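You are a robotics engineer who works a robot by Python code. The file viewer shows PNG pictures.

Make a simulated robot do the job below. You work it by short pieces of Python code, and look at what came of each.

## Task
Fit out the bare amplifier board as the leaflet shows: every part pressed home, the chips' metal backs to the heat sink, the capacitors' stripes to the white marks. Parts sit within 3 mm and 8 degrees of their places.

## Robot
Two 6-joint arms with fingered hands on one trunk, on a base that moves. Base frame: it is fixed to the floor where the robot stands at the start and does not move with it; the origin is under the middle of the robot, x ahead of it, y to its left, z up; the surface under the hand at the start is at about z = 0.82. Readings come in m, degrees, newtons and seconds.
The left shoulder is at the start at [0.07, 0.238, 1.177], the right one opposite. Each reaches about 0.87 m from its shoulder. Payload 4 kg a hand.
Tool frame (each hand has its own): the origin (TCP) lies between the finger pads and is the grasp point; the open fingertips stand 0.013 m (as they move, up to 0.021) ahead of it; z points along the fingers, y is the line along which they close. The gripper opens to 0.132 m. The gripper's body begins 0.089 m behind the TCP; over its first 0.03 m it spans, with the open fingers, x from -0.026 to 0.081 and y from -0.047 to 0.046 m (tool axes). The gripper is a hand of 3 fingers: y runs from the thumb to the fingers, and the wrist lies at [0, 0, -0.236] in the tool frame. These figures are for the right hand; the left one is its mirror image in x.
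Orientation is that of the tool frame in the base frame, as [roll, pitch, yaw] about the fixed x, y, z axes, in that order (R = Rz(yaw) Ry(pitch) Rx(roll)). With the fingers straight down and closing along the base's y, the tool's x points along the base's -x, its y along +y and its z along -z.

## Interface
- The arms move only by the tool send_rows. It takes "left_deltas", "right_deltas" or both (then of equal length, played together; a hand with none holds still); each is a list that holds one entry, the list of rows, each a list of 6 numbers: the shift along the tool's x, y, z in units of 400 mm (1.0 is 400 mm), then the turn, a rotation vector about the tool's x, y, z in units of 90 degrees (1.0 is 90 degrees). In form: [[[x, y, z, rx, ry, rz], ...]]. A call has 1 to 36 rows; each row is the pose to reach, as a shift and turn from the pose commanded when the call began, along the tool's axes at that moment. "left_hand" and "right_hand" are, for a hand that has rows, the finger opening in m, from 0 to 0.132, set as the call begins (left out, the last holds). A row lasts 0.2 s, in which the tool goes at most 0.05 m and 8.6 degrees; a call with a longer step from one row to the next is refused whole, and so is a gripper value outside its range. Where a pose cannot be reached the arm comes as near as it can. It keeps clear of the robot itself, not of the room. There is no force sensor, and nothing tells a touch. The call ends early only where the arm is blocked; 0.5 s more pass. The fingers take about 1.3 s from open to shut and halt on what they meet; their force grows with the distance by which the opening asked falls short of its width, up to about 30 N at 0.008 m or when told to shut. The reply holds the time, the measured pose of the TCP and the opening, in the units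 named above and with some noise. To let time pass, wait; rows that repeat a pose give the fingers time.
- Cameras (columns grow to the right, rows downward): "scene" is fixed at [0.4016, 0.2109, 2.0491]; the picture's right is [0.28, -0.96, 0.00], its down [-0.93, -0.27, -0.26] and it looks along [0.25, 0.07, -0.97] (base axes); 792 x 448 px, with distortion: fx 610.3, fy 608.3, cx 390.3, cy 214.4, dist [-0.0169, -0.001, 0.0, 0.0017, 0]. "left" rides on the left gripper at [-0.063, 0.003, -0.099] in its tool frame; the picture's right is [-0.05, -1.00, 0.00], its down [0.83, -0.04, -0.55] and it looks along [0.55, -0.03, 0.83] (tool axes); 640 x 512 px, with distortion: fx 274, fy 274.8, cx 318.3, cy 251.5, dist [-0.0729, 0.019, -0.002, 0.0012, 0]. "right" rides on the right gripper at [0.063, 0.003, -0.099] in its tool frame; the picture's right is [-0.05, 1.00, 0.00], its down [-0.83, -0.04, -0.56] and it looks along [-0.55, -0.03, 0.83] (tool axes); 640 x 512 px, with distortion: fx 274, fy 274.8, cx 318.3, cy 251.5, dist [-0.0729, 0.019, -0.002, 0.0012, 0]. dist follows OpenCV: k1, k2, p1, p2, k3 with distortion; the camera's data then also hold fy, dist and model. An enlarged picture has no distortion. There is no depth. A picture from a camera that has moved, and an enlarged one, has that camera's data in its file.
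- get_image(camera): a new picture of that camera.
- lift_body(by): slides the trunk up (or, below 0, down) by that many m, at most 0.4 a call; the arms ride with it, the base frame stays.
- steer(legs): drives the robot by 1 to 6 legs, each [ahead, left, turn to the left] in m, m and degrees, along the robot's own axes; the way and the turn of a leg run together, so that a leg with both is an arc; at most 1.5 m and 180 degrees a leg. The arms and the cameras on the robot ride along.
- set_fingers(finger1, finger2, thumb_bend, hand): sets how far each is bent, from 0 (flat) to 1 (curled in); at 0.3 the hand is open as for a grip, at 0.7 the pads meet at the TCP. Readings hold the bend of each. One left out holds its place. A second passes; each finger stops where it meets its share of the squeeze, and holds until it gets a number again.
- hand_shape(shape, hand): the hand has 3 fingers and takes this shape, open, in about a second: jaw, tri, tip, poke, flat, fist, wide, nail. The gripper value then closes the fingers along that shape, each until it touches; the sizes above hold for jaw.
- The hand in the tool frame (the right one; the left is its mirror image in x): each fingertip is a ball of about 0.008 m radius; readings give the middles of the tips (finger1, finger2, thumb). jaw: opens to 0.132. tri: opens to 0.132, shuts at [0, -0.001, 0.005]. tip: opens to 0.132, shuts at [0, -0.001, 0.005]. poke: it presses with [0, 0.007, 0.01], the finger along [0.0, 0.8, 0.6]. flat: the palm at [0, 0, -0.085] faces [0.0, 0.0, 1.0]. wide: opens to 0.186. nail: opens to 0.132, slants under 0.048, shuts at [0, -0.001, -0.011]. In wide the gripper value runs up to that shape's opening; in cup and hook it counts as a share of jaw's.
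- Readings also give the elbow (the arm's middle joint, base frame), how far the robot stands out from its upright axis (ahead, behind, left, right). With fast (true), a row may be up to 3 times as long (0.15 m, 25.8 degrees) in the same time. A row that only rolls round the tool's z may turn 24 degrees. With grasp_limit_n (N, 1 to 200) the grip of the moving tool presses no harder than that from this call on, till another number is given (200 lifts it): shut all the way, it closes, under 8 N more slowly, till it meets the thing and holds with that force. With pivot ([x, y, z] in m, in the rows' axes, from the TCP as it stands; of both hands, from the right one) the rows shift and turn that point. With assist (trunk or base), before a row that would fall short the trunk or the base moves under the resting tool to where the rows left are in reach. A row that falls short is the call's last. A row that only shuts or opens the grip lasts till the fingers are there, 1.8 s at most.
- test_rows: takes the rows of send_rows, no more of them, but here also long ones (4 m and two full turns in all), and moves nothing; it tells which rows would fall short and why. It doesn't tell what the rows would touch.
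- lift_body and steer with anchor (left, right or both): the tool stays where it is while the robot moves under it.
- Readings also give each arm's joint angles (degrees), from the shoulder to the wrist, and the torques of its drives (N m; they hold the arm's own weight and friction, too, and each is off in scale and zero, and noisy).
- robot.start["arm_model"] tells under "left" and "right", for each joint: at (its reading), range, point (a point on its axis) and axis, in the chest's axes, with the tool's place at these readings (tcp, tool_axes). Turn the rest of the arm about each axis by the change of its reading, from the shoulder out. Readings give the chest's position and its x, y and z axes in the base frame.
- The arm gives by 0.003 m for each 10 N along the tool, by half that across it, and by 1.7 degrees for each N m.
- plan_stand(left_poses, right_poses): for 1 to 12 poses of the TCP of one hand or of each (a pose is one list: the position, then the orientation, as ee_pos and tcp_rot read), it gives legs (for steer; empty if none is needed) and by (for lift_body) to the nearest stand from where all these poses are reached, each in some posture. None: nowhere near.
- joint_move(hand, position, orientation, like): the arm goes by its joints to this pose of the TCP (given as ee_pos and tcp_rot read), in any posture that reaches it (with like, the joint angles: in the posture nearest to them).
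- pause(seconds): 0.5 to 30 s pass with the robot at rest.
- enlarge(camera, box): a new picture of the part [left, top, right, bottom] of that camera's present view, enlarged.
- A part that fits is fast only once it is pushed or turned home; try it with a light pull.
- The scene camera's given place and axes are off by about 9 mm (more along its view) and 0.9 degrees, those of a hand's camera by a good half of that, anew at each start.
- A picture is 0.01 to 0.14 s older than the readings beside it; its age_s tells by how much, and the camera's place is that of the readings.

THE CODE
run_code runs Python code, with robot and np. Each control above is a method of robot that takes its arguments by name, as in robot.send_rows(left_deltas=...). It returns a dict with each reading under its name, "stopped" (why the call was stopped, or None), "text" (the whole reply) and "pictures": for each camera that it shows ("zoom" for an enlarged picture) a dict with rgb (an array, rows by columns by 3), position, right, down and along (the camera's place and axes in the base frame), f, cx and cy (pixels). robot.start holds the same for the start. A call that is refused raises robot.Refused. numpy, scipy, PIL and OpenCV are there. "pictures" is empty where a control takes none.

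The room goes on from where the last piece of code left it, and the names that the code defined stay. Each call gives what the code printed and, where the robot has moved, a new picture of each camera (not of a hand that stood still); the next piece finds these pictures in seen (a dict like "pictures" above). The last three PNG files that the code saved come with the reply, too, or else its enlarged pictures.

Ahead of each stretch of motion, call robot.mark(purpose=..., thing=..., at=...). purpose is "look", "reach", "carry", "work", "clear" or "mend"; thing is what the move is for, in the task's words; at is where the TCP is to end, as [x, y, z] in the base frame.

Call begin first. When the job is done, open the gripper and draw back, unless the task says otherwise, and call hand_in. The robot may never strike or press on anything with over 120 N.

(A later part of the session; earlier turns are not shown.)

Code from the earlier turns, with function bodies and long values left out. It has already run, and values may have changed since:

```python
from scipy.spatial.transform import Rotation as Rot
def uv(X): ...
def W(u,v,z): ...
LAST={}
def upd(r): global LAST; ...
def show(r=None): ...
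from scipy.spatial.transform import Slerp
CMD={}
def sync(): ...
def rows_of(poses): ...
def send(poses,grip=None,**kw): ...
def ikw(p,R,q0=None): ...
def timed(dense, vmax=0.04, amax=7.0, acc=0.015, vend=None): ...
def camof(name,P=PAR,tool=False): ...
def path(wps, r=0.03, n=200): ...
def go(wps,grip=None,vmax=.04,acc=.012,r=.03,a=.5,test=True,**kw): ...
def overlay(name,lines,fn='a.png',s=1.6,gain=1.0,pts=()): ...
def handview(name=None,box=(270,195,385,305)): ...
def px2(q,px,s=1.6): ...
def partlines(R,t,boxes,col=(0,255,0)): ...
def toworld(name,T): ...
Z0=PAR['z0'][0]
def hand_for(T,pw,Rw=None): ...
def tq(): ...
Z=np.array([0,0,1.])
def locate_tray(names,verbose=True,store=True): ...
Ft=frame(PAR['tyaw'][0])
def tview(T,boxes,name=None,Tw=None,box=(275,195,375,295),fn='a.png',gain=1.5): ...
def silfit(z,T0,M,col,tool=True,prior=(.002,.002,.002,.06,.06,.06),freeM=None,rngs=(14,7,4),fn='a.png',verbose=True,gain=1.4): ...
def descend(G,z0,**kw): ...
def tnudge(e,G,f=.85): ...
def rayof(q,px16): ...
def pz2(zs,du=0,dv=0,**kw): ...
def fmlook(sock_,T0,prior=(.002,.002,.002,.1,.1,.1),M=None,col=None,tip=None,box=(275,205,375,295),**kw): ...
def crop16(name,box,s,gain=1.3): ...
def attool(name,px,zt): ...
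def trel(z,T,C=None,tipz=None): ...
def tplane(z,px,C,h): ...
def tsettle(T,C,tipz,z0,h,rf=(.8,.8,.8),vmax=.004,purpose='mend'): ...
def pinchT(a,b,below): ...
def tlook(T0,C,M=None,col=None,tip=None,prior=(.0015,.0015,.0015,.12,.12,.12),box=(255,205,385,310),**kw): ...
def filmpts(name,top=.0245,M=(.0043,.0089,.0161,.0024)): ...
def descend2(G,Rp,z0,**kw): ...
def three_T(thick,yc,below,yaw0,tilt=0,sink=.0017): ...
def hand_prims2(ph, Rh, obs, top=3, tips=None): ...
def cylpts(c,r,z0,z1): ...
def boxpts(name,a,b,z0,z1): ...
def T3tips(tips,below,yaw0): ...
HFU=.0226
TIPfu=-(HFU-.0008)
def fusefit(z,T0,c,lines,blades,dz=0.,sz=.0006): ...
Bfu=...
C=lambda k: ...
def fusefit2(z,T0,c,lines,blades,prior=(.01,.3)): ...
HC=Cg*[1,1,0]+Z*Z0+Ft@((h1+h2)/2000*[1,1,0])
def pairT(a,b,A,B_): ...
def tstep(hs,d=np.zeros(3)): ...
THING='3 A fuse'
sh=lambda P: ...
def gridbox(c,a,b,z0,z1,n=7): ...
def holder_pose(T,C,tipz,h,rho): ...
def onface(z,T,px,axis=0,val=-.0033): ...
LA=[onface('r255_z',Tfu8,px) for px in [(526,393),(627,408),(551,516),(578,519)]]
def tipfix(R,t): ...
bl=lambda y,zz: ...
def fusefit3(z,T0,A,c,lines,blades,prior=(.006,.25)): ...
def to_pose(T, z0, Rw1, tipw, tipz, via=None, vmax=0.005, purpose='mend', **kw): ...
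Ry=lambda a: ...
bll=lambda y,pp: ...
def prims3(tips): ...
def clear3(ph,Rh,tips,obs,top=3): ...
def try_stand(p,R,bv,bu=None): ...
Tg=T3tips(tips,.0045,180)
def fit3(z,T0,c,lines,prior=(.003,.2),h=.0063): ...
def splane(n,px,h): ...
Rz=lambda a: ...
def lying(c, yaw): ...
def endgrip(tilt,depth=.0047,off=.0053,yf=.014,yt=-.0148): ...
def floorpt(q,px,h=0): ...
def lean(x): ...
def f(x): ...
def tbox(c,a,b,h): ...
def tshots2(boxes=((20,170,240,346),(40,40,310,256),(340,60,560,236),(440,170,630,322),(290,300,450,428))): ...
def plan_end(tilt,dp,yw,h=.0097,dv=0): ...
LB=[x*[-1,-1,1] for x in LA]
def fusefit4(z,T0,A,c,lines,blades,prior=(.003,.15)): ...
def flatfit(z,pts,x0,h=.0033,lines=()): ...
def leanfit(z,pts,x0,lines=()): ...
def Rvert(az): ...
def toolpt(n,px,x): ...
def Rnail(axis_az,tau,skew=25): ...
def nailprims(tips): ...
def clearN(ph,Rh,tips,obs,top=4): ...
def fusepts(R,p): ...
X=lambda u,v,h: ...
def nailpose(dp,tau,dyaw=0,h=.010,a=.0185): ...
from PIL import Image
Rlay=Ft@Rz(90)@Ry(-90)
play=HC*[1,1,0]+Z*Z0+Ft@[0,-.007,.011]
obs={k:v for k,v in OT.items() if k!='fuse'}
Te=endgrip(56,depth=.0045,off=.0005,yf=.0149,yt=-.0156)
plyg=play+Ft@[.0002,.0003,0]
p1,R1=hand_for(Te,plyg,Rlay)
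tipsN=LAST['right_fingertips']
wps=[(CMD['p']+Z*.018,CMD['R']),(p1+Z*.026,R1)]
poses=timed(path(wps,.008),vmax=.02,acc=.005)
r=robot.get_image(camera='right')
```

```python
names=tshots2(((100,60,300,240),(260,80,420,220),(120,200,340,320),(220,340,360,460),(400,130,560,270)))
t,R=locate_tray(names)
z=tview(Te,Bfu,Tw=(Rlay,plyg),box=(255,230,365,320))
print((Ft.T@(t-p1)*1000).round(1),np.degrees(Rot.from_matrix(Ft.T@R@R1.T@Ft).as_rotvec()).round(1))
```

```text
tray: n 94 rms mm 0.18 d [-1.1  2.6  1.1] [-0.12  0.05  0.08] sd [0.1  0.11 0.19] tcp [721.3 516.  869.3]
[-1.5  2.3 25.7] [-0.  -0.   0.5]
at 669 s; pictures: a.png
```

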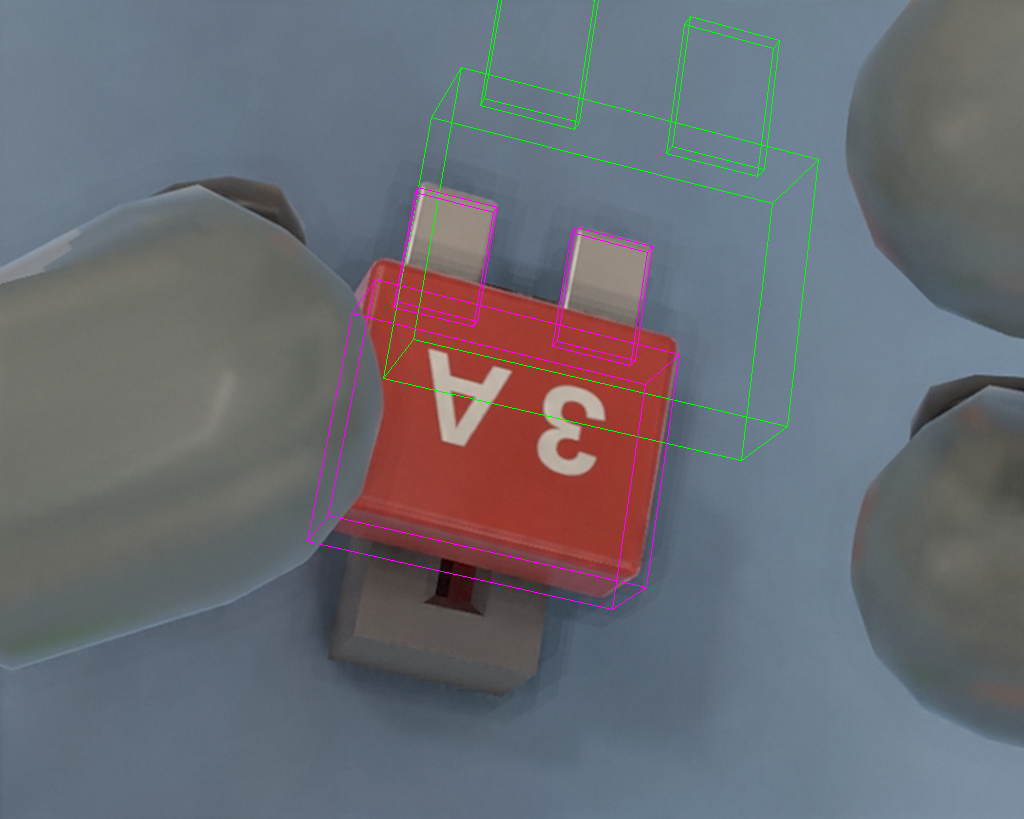

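```python
plyg=play+Ft@[.0001,.0009,0]; p1,R1=hand_for(Te,plyg,Rlay)
d=p1+Z*.014-t; Rn=R1@R.T@CMD['R']; p=CMD['p'].copy()
go([(p+d,Rn)],vmax=.006,acc=.003,a=0,test=False,grasp_limit_n=9)
upd(robot.set_fingers(finger1=.8,finger2=.62,thumb_bend=.63,hand='right')); print(LAST['right_shape'],LAST['right_bend'],LAST['right_fingertips'])
```

```text
t 670.8 tcp uvz [0.7245 0.5113 0.8576] rot [149.8, -49.9, 134.3] w 0.0083 | base uv [0.2017 0.6711] phi 36.2 chest z 1.3926 | q [-30.8, 51.1, 0.0, 72.3, 136.0, -53.0, -51.6]
   err uvz mm [ 0.4 -0.6 -0.3] rot [0.12 0.01 0.36]
fingers [0.79, 0.64, 0.63] [[0.0122, -0.007, -0.0077], [-0.0117, 0.02, 0.0038], [0.0004, -0.0198, 0.004]]
at 672 s; pictures: scene, right
```

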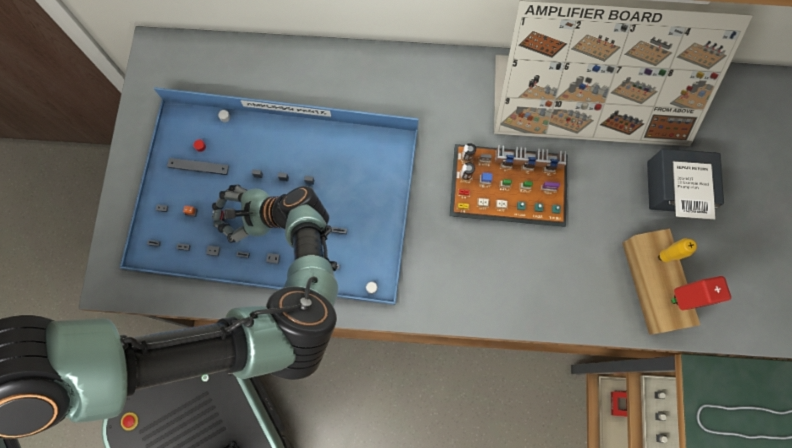

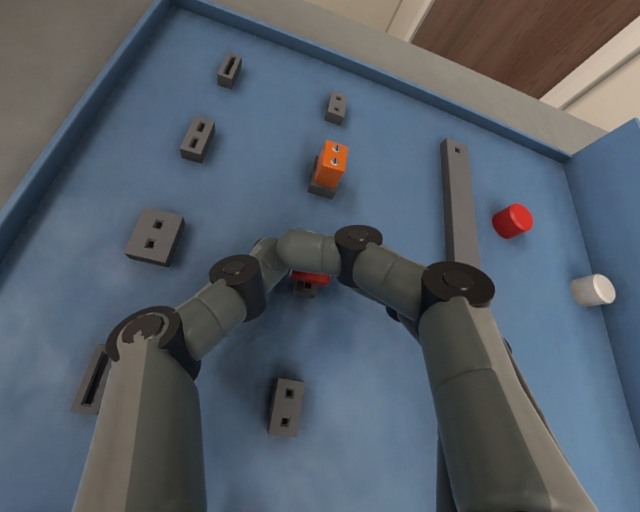

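```python
upd(robot.set_fingers(finger1=.63,hand='right')); print(LAST['right_bend'],LAST['right_fingertips'])
BX2=((100,30,300,220),(260,60,420,220),(100,180,340,300),(220,340,360,460),(400,120,620,320))
names=tshots2(BX2); t,R=locate_tray(names); print((Ft.T@(t-p1)*1000).round(1))
d=p1+Z*.003-t; Rn=R1@R.T@CMD['R']; p=CMD['p'].copy()
print([clear3(t+d*k,R1,LAST['right_fingertips'],obs,2) for k in (0,.5,1)], clear3(p1,R1,LAST['right_fingertips'],obs,3))
```

```text
[0.67, 0.62, 0.63] [[0.0124, 0.0135, 0.0039], [-0.0115, 0.021, 0.0054], [0.0003, -0.0204, 0.004]]
   tray: n 98 rms mm 0.16 d [-1.7  2.7 -0.2] [-0.16 -0.    0.21] sd [0.09 0.1  0.17] tcp [722.8 514.  857.4]
[ 0.1 -0.3 13.8]
[[(6.2, 'fuse', 'th tip'), (13.4, 'holder', 'th tip')], [(3.4, 'fuse', 'th tip'), (9.7, 'floor', 'th tip')], [(2.7, 'fuse', 'th tip'), (4.3, 'floor', 'th tip')]] [(1.3, 'floor', 'th tip'), (2.7, 'fuse', 'th tip'), (6.5, 'holder', 'th tip')]
at 673 s; pictures: scene, right, 2267_zoom.png, 2268_zoom.png, 2269_zoom.png
```

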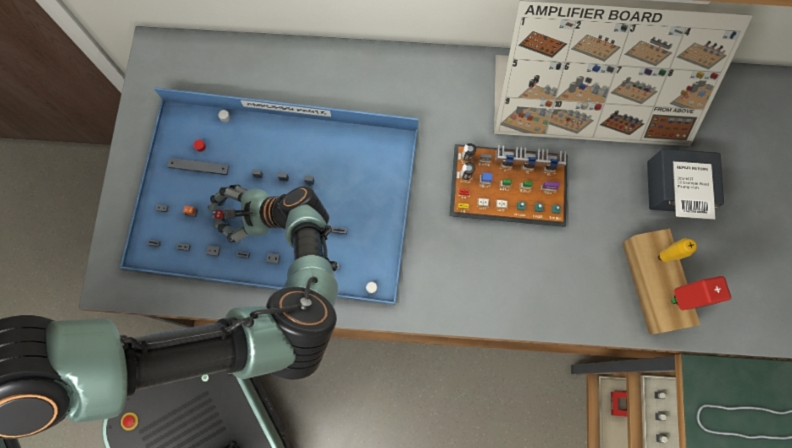

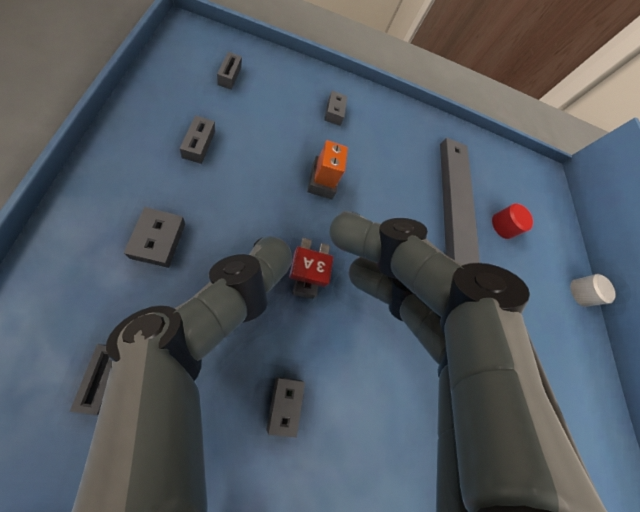

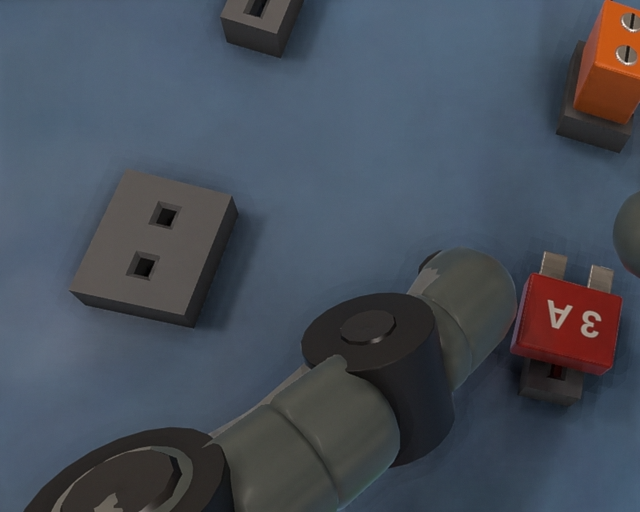

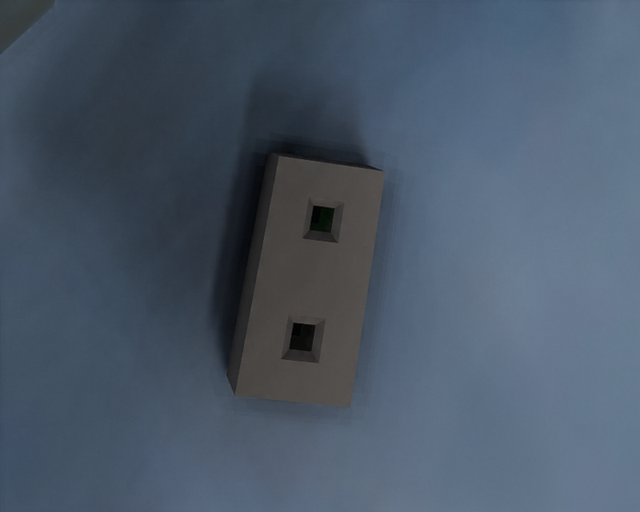

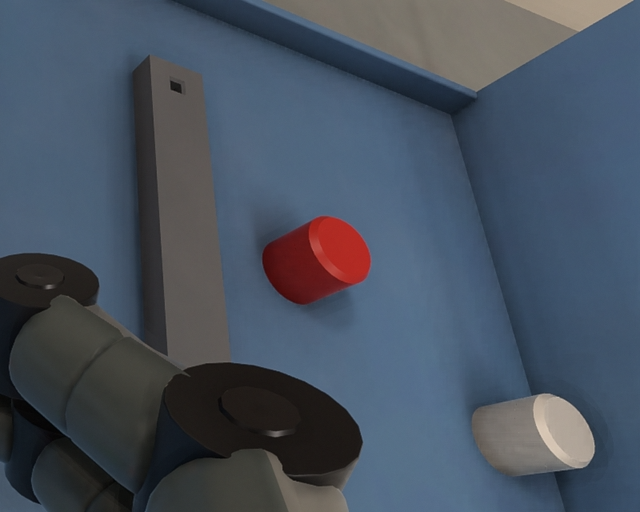

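```python
KN2=names[5]; print(KN2)
d=p1+Z*.0005-t
go([(p+d,Rn)],vmax=.005,acc=.002,a=0,test=False)
names=tshots2(BX2); t,R=locate_tray(names); print((Ft.T@(t-p1)*1000).round(1)); tq()
z=tview(Te,Bfu,Tw=(Rlay,plyg),box=(255,185,375,285))
```

```text
r299_t4
t 674.7 tcp uvz [0.7242 0.5124 0.8442] rot [149.7, -49.9, 134.4] w 0.0269 | base uv [0.2017 0.6711] phi 36.2 chest z 1.3926 | q [-27.6, 48.3, 0.0, 68.7, 132.6, -55.2, -51.8]
   err uvz mm [ 0.2  0.2 -0.4] rot [ 0.14 -0.01  0.42]
   tray: n 95 rms mm 0.2 d [-0.4  2.9 -0.4] [-0.2   0.06  0.18] sd [0.08 0.1  0.17] tcp [723.8 515.3 843.8]
[1.1 1.  0.2]
   torques [0.75, 9.46, -0.46, 1.66, 0.37, -0.35, 0.06] tips [[0.0124, 0.0201, 0.0038], [-0.0115, 0.021, 0.0054], [0.0003, -0.0204, 0.004]]
at 675 s; pictures: scene, right, a.png
```

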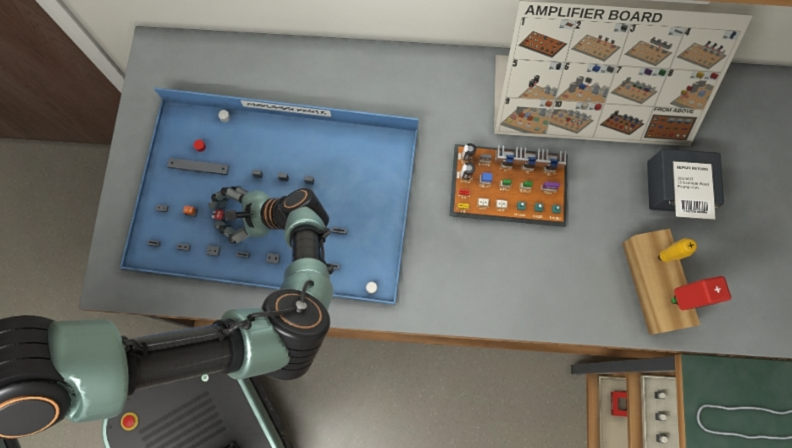

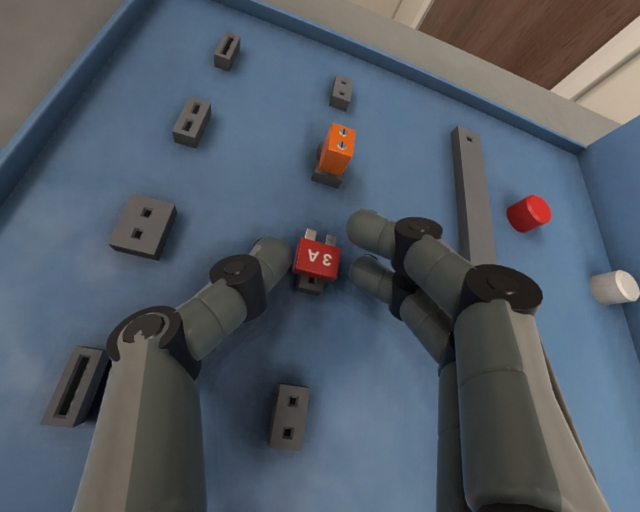

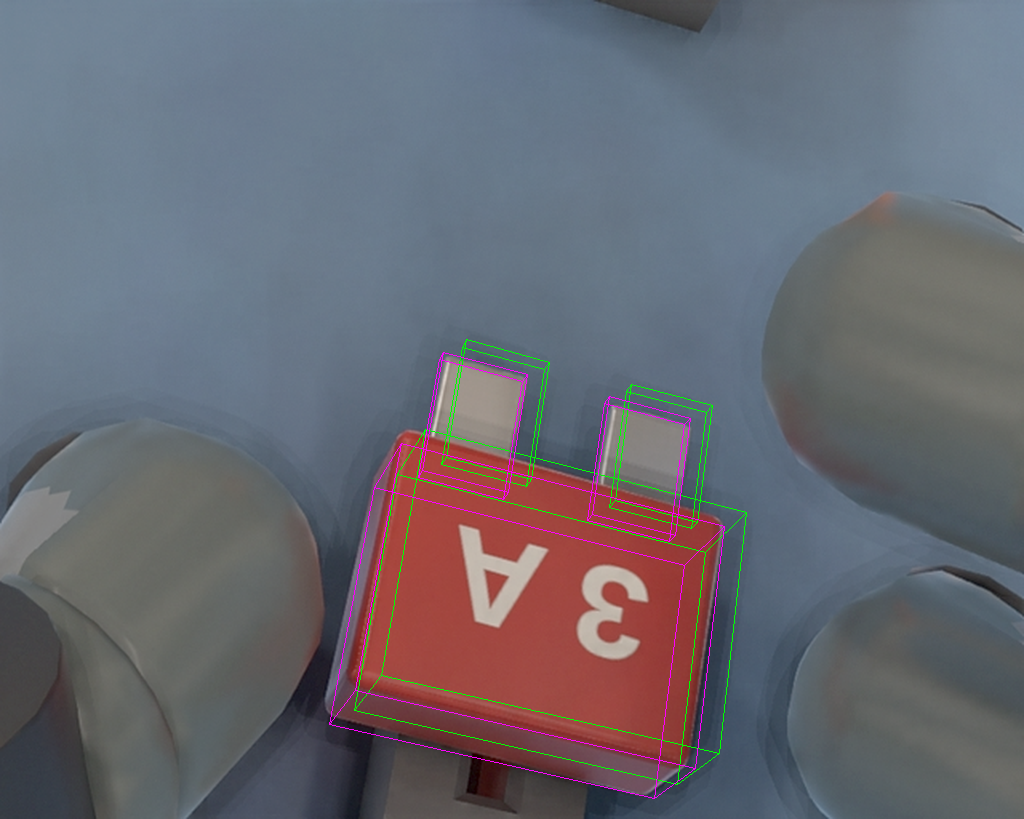

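```python
upd(robot.set_fingers(finger2=.70,thumb_bend=.69,hand='right')); print(LAST['right_bend'],LAST['right_fingertips'])
names=tshots2(BX2); t,R=locate_tray(names); print((Ft.T@(t-p1)*1000).round(1)); tq()
z=tview(Te,Bfu,Tw=(Rlay,plyg),box=(255,195,375,295))
```

```text
[0.63, 0.63, 0.69] [[0.0124, 0.0201, 0.0038], [-0.0114, 0.0187, 0.0085], [-0.0002, -0.0109, 0.0051]]
   tray: n 106 rms mm 0.18 d [-0.4  2.9 -0.4] [-0.13  0.09  0.21] sd [0.08 0.1  0.16] tcp [723.9 515.3 843.8]
[1.2 1.  0.2]
   torques [0.47, 9.86, -0.26, 2.04, 0.5, -0.44, 0.05] tips [[0.0124, 0.0201, 0.0038], [-0.0114, 0.0187, 0.0085], [-0.0002, -0.0109, 0.0051]]
at 676 s; pictures: scene, right, a.png
```

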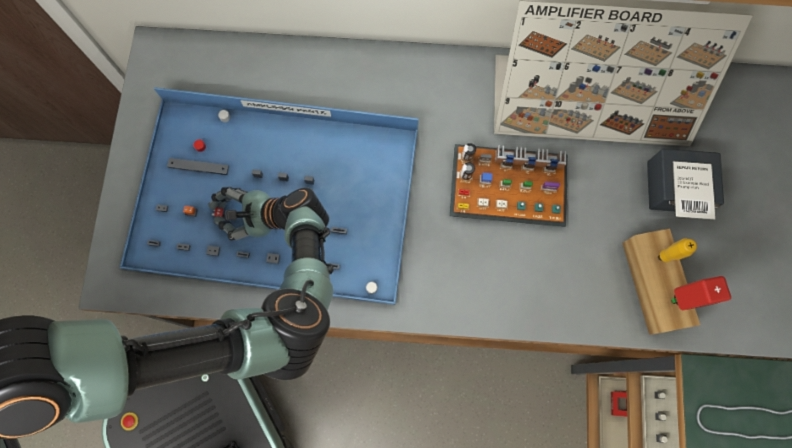

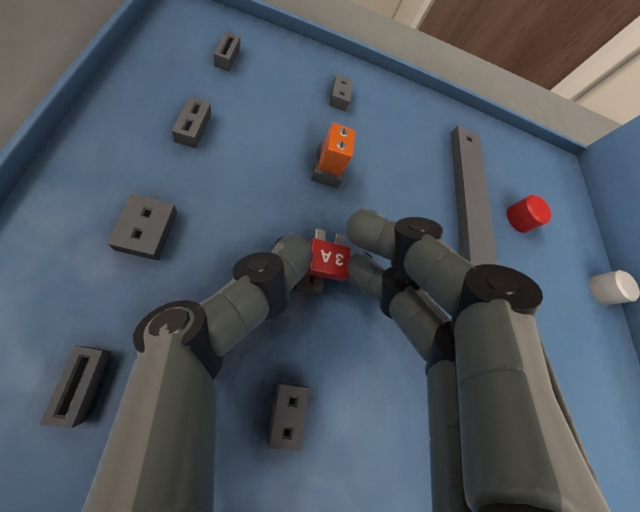

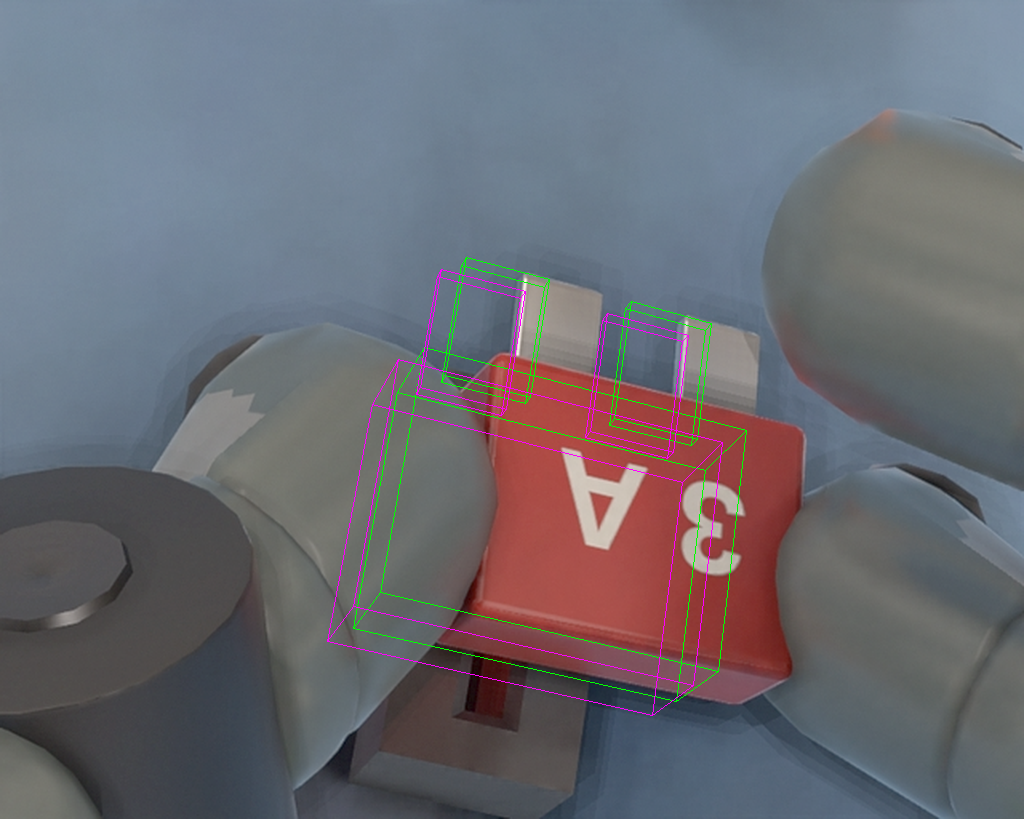

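```python
print(LB); print(LA); print(z)
overlay(z,[],'a.png',gain=1.6)
```

```text
[array([ 0.0033,  0.0051, -0.0097]), array([ 0.0033,  0.0001, -0.0097]), array([ 0.0033,  0.0035, -0.0043]), array([ 0.0033,  0.0022, -0.0044])]
[array([-0.0033, -0.0051, -0.0097]), array([-0.0033, -0.0001, -0.0097]), array([-0.0033, -0.0035, -0.0043]), array([-0.0033, -0.0022, -0.0044])]
r301_z
at 676 s; pictures: a.png
```

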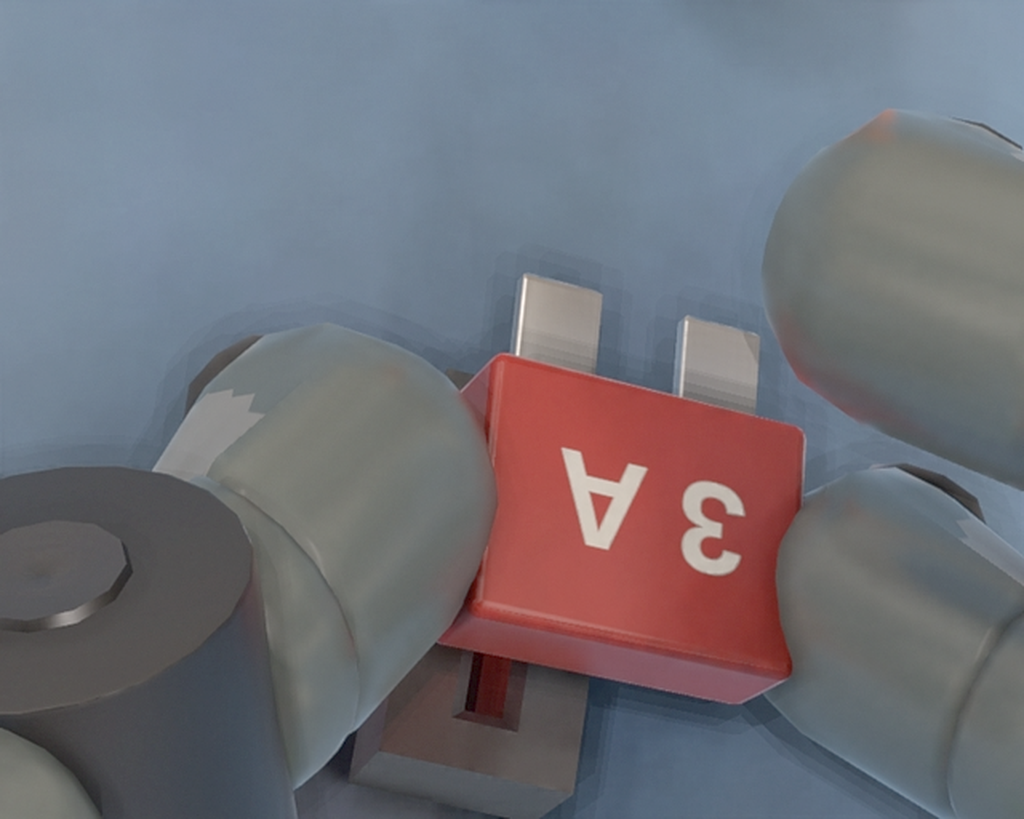

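```python
T0=(Te[0],Te[1]+np.array([-.0015,.004,.002]))
Ta=fusefit4(z,T0,[(561,448),(648,466),(585,545),(609,549)],{'t++':(472,605),'t+-':(794,677),'t--':(740,704),'b++':(497,352),'b+-':(807,431)},[('t-+','t--',[(450,645),(600,678)])],[(524,273),(602,291),(686,316),(760,334)])
Rw,pw=toworld(z,Ta); print((Ft.T@(pw-plyg)*1000).round(1),np.degrees(Rot.from_matrix(Rlay.T@Rw).as_rotvec()).round(1))
overlay(z,partlines(Rw,pw,Bfu),'a.png',gain=1.6)
```

```text
res [ 1.3  1.2 -0.   2.7 -1.1  1.3 -1.8  1.8 -0.1 -2.5  1.2 -1.9  1.3  1.4  0.5 -0.1 -0.6  0.6 -0.1 -1.6  1.   0.3 -1.7 -1.4 -0.3  0.1  0.9  1.1  0.2
  0.1 -0.6  0.6 -0.2  0.3]
t mm [-9.6  2.9  1.6] sd [0.3 0.  0.4] rot sd [0.3 0.4 0.4]
[[ 0.76  0.41 -0.51]
 [ 0.4  -0.91 -0.12]
 [-0.51 -0.11 -0.85]] [array([ 22.5,  -6.9, -15. ]), array([  1.5, -15.8,  -6.8]), array([-0.2, 15.9, -6.1])]
[5.5 1.4 0.9] [ 2.3  3.1 -4.5]
at 676 s; pictures: a.png
```

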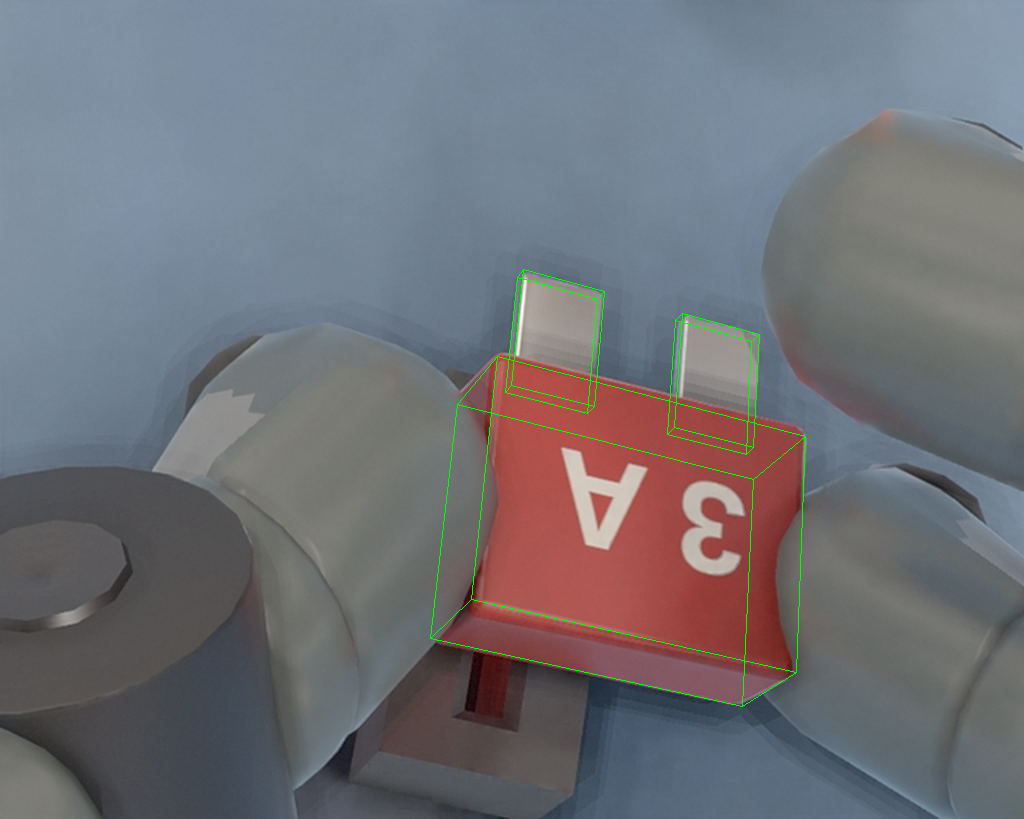

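```python
tips=LAST['right_fingertips']; ob2={k:v for k,v in obs.items() if k!='fuse'}
ob2['floor']=np.array([W(u_,v_,Z0) for u_ in np.arange(.6,.93,.004) for v_ in np.arange(.42,.64,.004)])
p2,R2=holder_pose(Ta,HC,TIPfu,.0077+.008,0); print(uv(p2),uv(-R2[:,2]),ikw(p2,R2))
for h in (.0008,.002,.003): pp,RR=holder_pose(Ta,HC,TIPfu,h,0); print(h,clear3(pp,RR,tips,ob2,3),ikw(pp,RR)[0],uv(pp+RR@[.081,.047,-.089]),uv(pp+RR@[.081,-.047,-.089]),uv(pp+RR@[.063,0,-.099]))
p=CMD['p'].copy(); R=CMD['R']
Rmid=Slerp([0,1],Rot.from_matrix([R,R2]))(.9).as_matrix()
wps=[(p+Z*.012,R),(p+Z*.03,R),(p2+Z*.02,Rmid),(p2,R2)]
wps=[(p+Z*.02,R),(p2+Z*.018,Rmid),(p2,R2)]
poses=timed(path(wps,.004),vmax=.012,acc=.003,amax=7); print(len(poses))
q=LAST['right_joint angles']
for pp,RR in poses[::3]:
    q,_=ikw(pp,RR,q); print(q.round(0),clear3(pp,RR,tips,ob2,1),'tip z',round((pp+RR@(Ta[1]+Ta[0]@[0,0,TIPfu]))[2]-Z0,4),'body z',round(min((pp+RR@[x,y,-.089])[2] for x in (.081,-.026) for y in (.047,-.047))-Z0,3))
```

```text
[0.7318 0.5232 0.859 ] [0.5108 0.1021 0.8536] (array([  12.2531,   30.7159,    0.    ,   66.6536,   37.4557, -112.6907,   90.8223]), np.float64(1.4559037551170633e-11))
0.0008 [(-0.8, 'floor', 'f1 tip'), (0.7, 'holder', 'f2 tip'), (16.4, 't1', 'th mid')] [  13.1531   29.5658    0.       63.1498   35.6057 -110.4539   89.1459] [0.8576 0.5206 0.8734] [0.8217 0.6067 0.8846] [0.8309 0.5577 0.8967]
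0.002 [(0.4, 'floor', 'f1 tip'), (1.8, 'holder', 'f2 tip'), (17.2, 't1', 'th mid')] [  13.0736   29.6572    0.       63.4437   35.7523 -110.6399   89.2808] [0.8576 0.5206 0.8746] [0.8217 0.6067 0.8858] [0.8309 0.5577 0.8979]
0.003 [(1.4, 'floor', 'f1 tip'), (2.7, 'holder', 'f2 tip'), (17.9, 't1', 'th mid')] [  13.0083   29.7335    0.       63.6869   35.8748 -110.7941   89.3931] [0.8576 0.5206 0.8756] [0.8217 0.6067 0.8868] [0.8309 0.5577 0.8989]
23
[-29.  49.   0.  70. 133. -54. -51.] [(0.1, 'holder', 'th tip')] tip z 0.0136 body z 0.037
[-34.  54.   0.  78. 137. -47. -46.] [(17.4, 'holder', 'th tip')] tip z 0.031 body z 0.059
[-41.  63.   0.  91. 120. -32.  -9.] [(19.0, 'holder', 'f2 tip')] tip z 0.0288 body z 0.089
[-38.  65.   0.  99.  88. -37.  41.] [(17.8, 'holder', 'f2 tip')] tip z 0.0271 body z 0.108
[-26.  58.   0. 100.  69. -62.  67.] [(18.4, 'holder', 'f2 tip')] tip z 0.0268 body z 0.119
[-11.  46.   0.  94.  57. -88.  80.] [(22.0, 'holder', 'f2 tip')] tip z 0.0281 body z 0.12
[   3.   37.    0.   82.   46. -107.   88.] [(27.6, 'holder', 'f2 tip')] tip z 0.0306 body z 0.096
[  12.   31.    0.   68.   38. -113.   91.] [(15.0, 'holder', 'f1 tip')] tip z 0.0168 body z 0.066
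at 676 s; pictures: none, as the robot has not moved
```

```python
def iks(p,R,dv=0,dz=0,q0=None):
    return ikw(p-W(0,dv,0)-Z*dz,R,q0)
p3,R3=hand_for(Tg,HC*[1,1,0]+Z*(Z0+HFU),Ft); print(uv(p3),uv(-R3[:,2]),uv(R3[:,0]))
for bv in (.671,.6,.56,.525):
    for dz in (0,.05):
        a=iks(p2,R2,bv-.671,dz,[12,30,0,66,37,-110,90]); b=iks(p3,R3,bv-.671,dz,[-30,10,0,110,0,-50,-140])
        print(bv,dz,a[0].round(0),round(a[1],4),b[0].round(0),round(b[1],4))
```

```text
[0.7132 0.517  0.836 ] [-0.4471  0.0108  0.8944] [-0.0241 -0.9997  0.    ]
0.671 0 [  12.   31.    0.   67.   37. -113.   91.] 0.0 [ -33.   32.    0.  112.    4.  -60. -122.] 0.0
0.671 0.05 [  16.   27.    0.   53.   31. -104.   85.] 0.0 [ -29.   25.    0.  102.    0.  -53. -127.] 0.0
0.6 0 [  19.   22.    0.   63.   29. -114.   93.] 0.0 [ -24.   15.    0.  111.   -5.  -67. -133.] 0.0
0.6 0.05 [  23.   20.    0.   49.   25. -105.   88.] 0.0 [ -22.   12.    0.  100.   -8.  -59. -133.] 0.0
0.56 0 [  23.   17.    0.   60.   25. -114.   94.] 0.0 [ -19.    7.    0.  108.  -11.  -69. -137.] 0.0
0.56 0.05 [  27.   16.    0.   44.   21. -103.   90.] 0.0 [ -18.    6.    0.   98.  -13.  -60. -135.] 0.0
0.525 0 [  27.   14.    0.   55.   22. -113.   95.] 0.0 [ -15.    0.    0.  106.  -17.  -70. -139.] 0.0
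0.525 0.05 [  32.   12.    0.   38.   19. -101.   91.] 0.0 [ -14.    0.    0.   95.  -18.  -61. -136.] 0.0
at 676 s; pictures: none, as the robot has not moved
```

```python
robot.mark(purpose='mend',thing=THING,at=list(p2))
upd(robot.lift_body(by=.03)); show(); sync(); tq()
zc_=handview(box=(255,195,375,295)); overlay(zc_,partlines(*toworld(zc_,Ta),Bfu),'b.png',gain=1.5)
R=CMD['R']; Rmid=Slerp([0,1],Rot.from_matrix([R,R2]))(.9).as_matrix()
wps=[(p2+Z*.016,Rmid),(p2,R2)]
poses=timed(path(wps,.004),vmax=.012,acc=.003,amax=7); print(len(poses))
print(min(clear3(pp,RR,tips,ob2,1)[0] for pp,RR in poses), min((pp+RR@(Ta[1]+Ta[0]@[0,0,TIPfu]))[2]-Z0 for pp,RR in poses))
print(robot.test_rows(right_deltas=[rows_of(poses)])['text'])
```

```text
t 676.9 tcp uvz [0.7254 0.5125 0.8741] rot [149.7, -49.7, 133.8] w 0.0158 | base uv [0.2017 0.6711] phi 36.2 chest z 1.4251 | q [-27.8, 48.2, 0.0, 68.7, 132.8, -54.7, -51.8]
   torques [-0.23, 10.05, -0.4, 2.43, 0.55, -0.36, 0.1] tips [[0.0124, 0.0201, 0.0038], [-0.0118, 0.0202, 0.0079], [0.0008, -0.0093, 0.0039]]
21
(14.0, 'floor', 'f1 tip') 0.01570000000000016
every row is in reach
right fingertips at the last pose, as now bent (base frame): [[0.631, 0.646, 0.846], [0.614, 0.632, 0.855], [0.607, 0.663, 0.856]]
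at 677 s; pictures: scene, right, left, b.png
```

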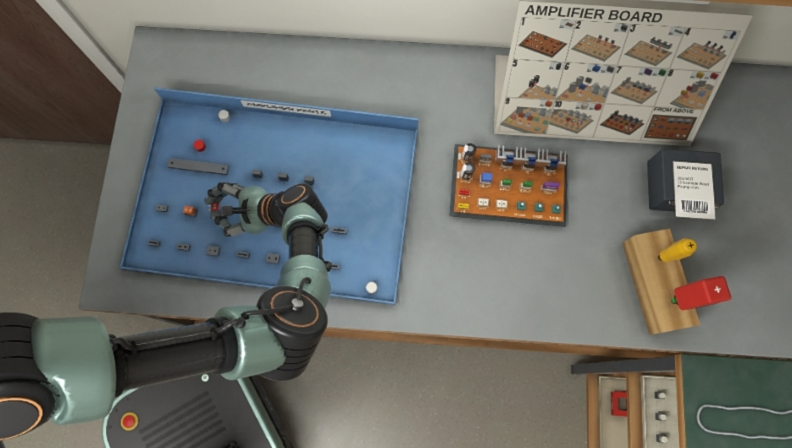

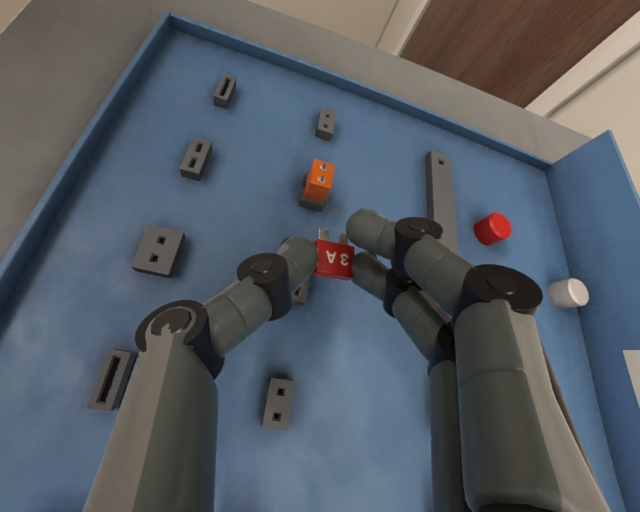

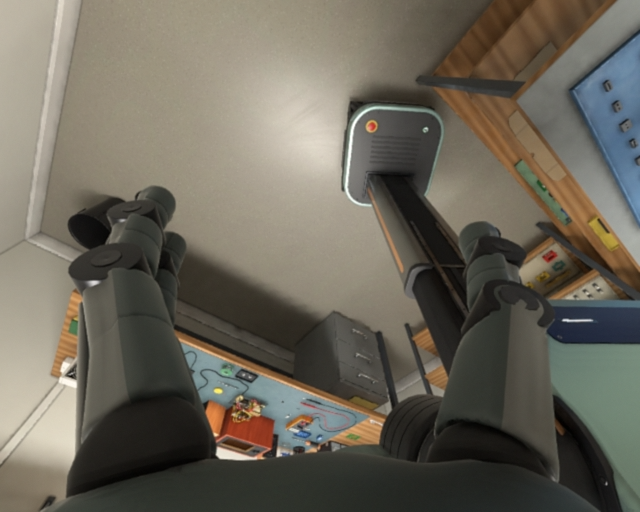

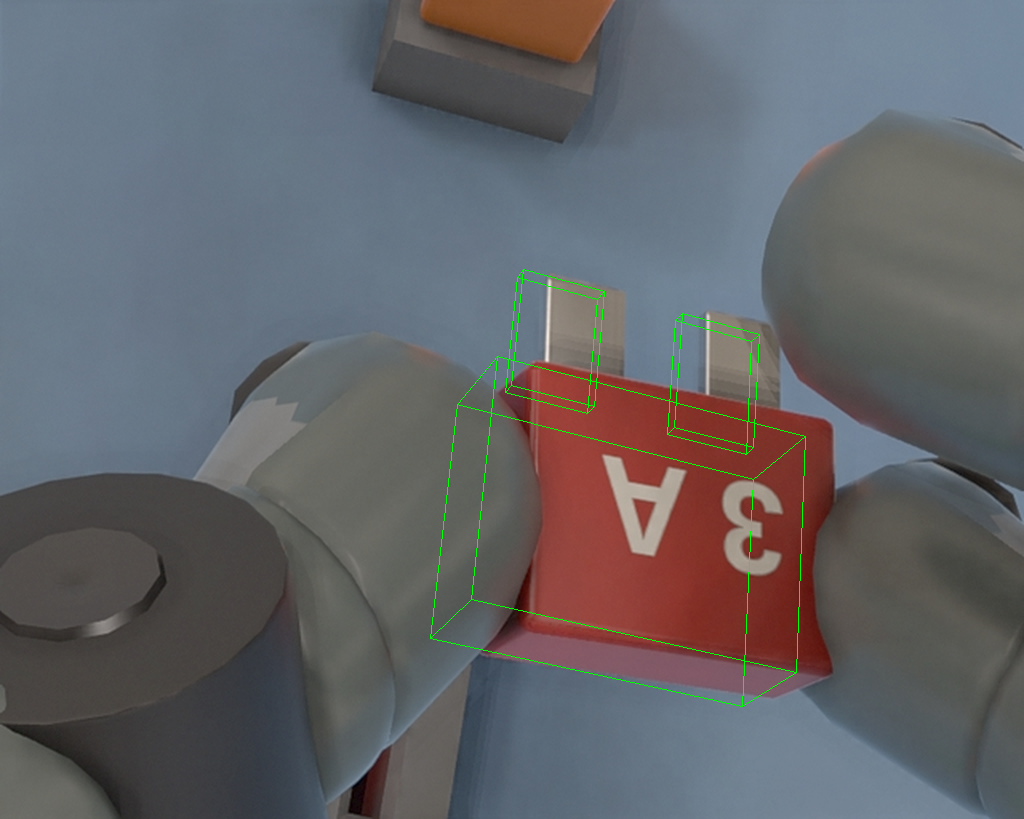

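```python
Ta=fusefit4(zc_,Ta,[(602,456),(686,468),(636,553),(657,556)],{'t+-':(835,677),'t--':(775,699),'b++':(536,360),'b+-':(834,421)},[('t-+','t--',[(490,657),(640,679)]),('t++','t+-',[(540,628),(700,654)])],[(549,277),(625,290),(707,312),None])
tips=LAST['right_fingertips']
p2,R2=holder_pose(Ta,HC,TIPfu,.0077+.008,0); print(ikw(p2,R2,[12,30,0,66,37,-110,90]))
R=CMD['R']; Rmid=Slerp([0,1],Rot.from_matrix([R,R2]))(.9).as_matrix()
wps=[(p2+Z*.016,Rmid),(p2,R2)]
poses=timed(path(wps,.004),vmax=.012,acc=.003,amax=7); print(len(poses))
print(min(clear3(pp,RR,tips,ob2,1)[0] for pp,RR in poses), min((pp+RR@(Ta[1]+Ta[0]@[0,0,TIPfu]))[2]-Z0 for pp,RR in poses))
tt=robot.test_rows(right_deltas=[rows_of(poses)])['text']; print(tt)
if 'short' not in tt:
    send(poses); tq()
    zc_=handview(box=(255,195,375,295)); overlay(zc_,partlines(*toworld(zc_,Ta),Bfu),'b.png',gain=1.5)
```

```text
res [ 1.7  1.8  0.5  4.  -2.6  2.6 -2.2  2.9  2.2 -2.5  1.1  1.  -0.1  0.6 -0.5  2.8 -0.4 -3.   0.9 -0.3 -1.9 -2.1  1.3  0.1  3.5  2.8 -0.2  0.8  0.
  0.6  0.4  0.2]
t mm [-10.2   5.4   1.7] sd [0.3 0.1 0.4] rot sd [0.4 0.4 0.4]
[[ 0.72  0.42 -0.56]
 [ 0.46 -0.88 -0.06]
 [-0.52 -0.22 -0.83]] [array([ 22. ,  -4. , -15.3]), array([  2.5, -15.1,  -5.1]), array([-0.1, 17.1, -7.1])]
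(array([  17.9973,   24.8575,    0.    ,   54.6113,   24.4527, -109.9874,   84.1905]), np.float64(6.3721262454755136e-12))
21
(13.5, 'holder', 'f1 tip') 0.01570000000000016
every row is in reach
right fingertips at the last pose, as now bent (base frame): [[0.63, 0.648, 0.846], [0.614, 0.634, 0.857], [0.605, 0.665, 0.855]]
t 681.6 tcp uvz [0.73   0.5261 0.8576] rot [-175.3, 34.3, 40.6] w 0.0153 | base uv [0.2017 0.6711] phi 36.2 chest z 1.4241 | q [17.4, 25.2, 0.0, 55.5, 25.0, -110.4, 83.7]
   err uvz mm [-0.6  0.2 -0.6] rot [0.27 0.41 0.32]
   torques [9.35, 5.95, -0.32, 4.19, -0.17, -0.52, 0.04] tips [[0.0124, 0.0201, 0.0038], [-0.0118, 0.0202, 0.0079], [-0.0005, -0.0097, 0.0022]]
at 682 s; pictures: scene, right, b.png
```

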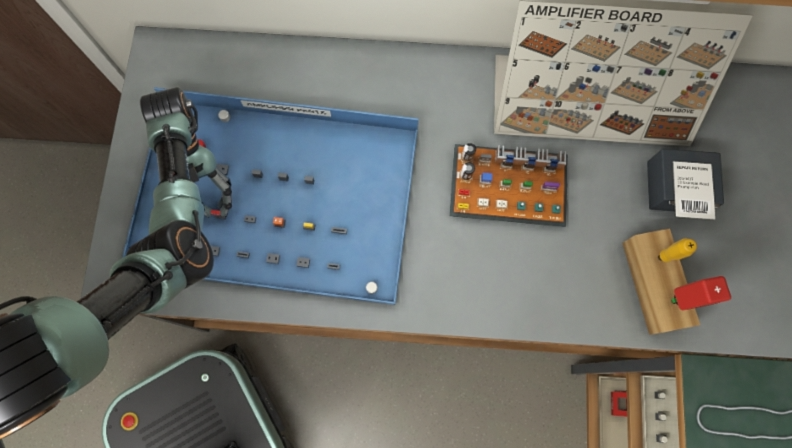

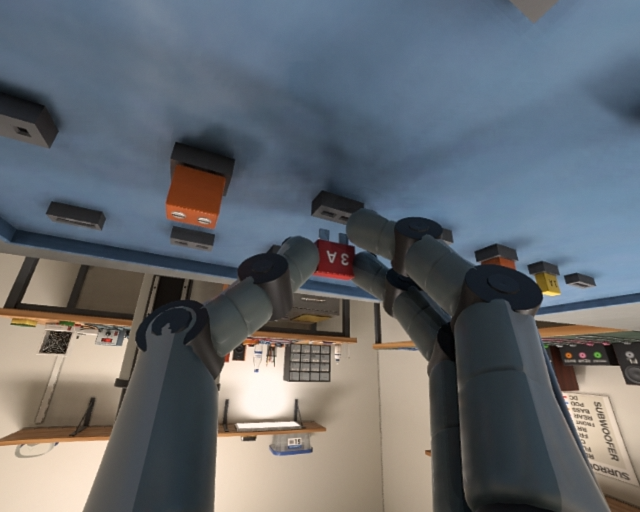

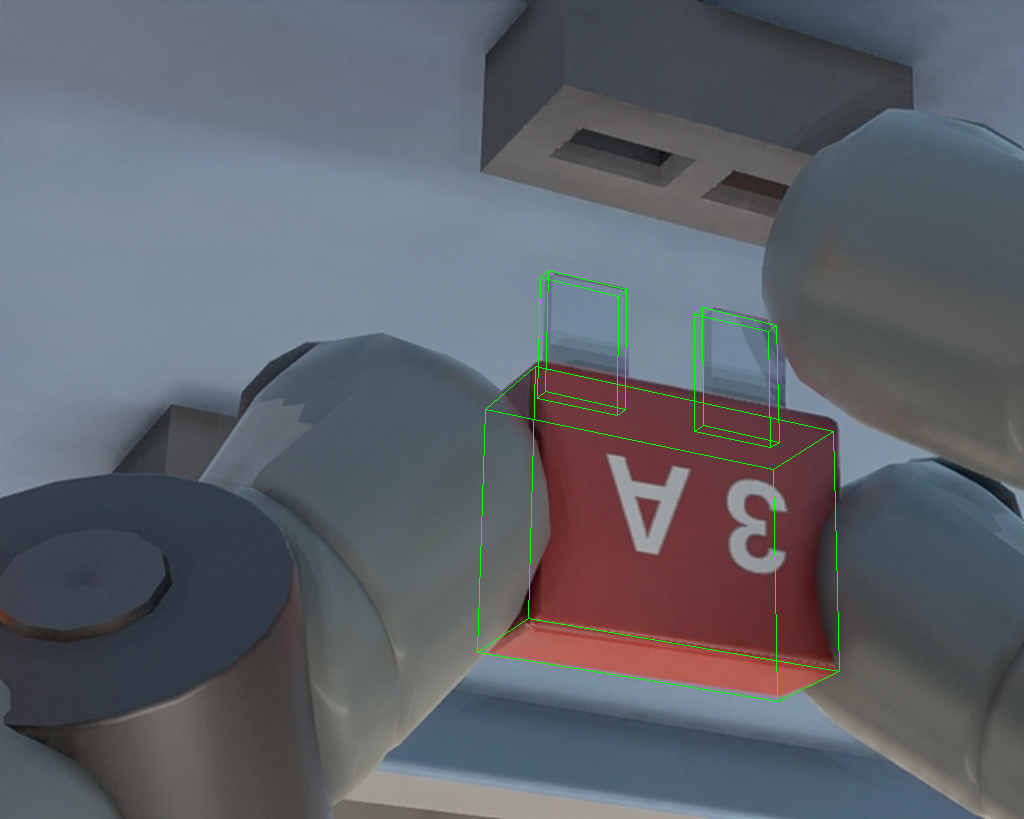

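```python
def on_x(zv,px,Rw,pw,x):
    q=camof(zv); u_=px2(q,px); d=np.array(q['right'])*(u_[0]-q['cx'])/q['f']+np.array(q['down'])*(u_[1]-q['cy'])/q['f']+np.array(q['along']); o=np.array(q['position'])
    n=Rw[:,0]; s=(x-(o-pw)@n)/(d@n); return Rw.T@(o+s*d-pw)
for zv,pts,bl in (('r300_z',[(458,525),(547,545),(483,624),(504,628),(398,429),(727,521),(346,680),(691,767)],[(445,358),(527,378),(609,405),(691,425)]),
                  ('r298_z',[(427,349),(511,369),(443,441),(465,446),(374,257),(679,341),(640,573)],[(420,182),(497,204),(576,228),(652,247)])):
    print(zv,[(on_x(zv,p_,Rlay,plyg,.0033)[1:]*1000).round(1).tolist() for p_ in pts],[(on_x(zv,p_,Rlay,plyg,.0005)[1:]*1000).round(1).tolist() for p_ in bl])
BX3=((0,70,130,175),(30,130,250,290),(290,170,390,250),(440,220,610,330))
names=tshots2(BX3); t,R=locate_tray(names); print(locate_tray.res)
z=tview(Ta,Bfu,box=(285,180,385,290))
```

```text
r300_z [[5.6, -10.4], [0.5, -10.6], [3.3, -5.2], [2.2, -5.3], [9.7, -15.1], [-9.5, -14.6], [10.0, -0.4], [-9.1, -0.0]] [[7.4, -21.5], [2.5, -21.6], [-2.5, -21.3], [-7.6, -21.4]]
r298_z [[5.6, -10.3], [0.5, -10.3], [3.7, -5.1], [2.4, -5.1], [9.6, -15.0], [-9.3, -14.5], [-9.0, -0.1]] [[7.4, -21.5], [2.5, -21.4], [-2.6, -21.2], [-7.6, -21.2]]
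   tray: n 78 rms mm 0.17 d [-2.3  0.4 -0.3] [-0.02 -0.19  0.02] sd [0.14 0.12 0.1 ] tcp [727.8 526.5 857.3]
{('f3', 0, -1): (0.1, 12), ('f3', 0, 1): (0.17, 12), ('f3', 1, 1): (0.17, 5), ('g1', 0, -1): (0.04, 5), ('g1', 1, -1): (0.07, 5), ('chip1', 1, -1): (0.05, 3), ('chip1', 1, 1): (0.17, 4), ('bridge', 1, -1): (-0.1, 4), ('bridge', 1, 1): (-0.28, 4), ('t1', 1, -1): (0.34, 1), ('t1', 1, 1): (-0.27, 1), ('g2', 0, 1): (-0.2, 2), ('g2', 1, -1): (-0.05, 1), ('t2', 0, -1): (-0.05, 1), ('t2', 0, 1): (-0.18, 4), ('f1', 0, -1): (-0.17, 2), ('f1', 0, 1): (0.33, 2), ('tone', 0, -1): (0.11, 7), ('tone', 0, 1): (0.19, 3)}
at 682 s; pictures: a.png
```

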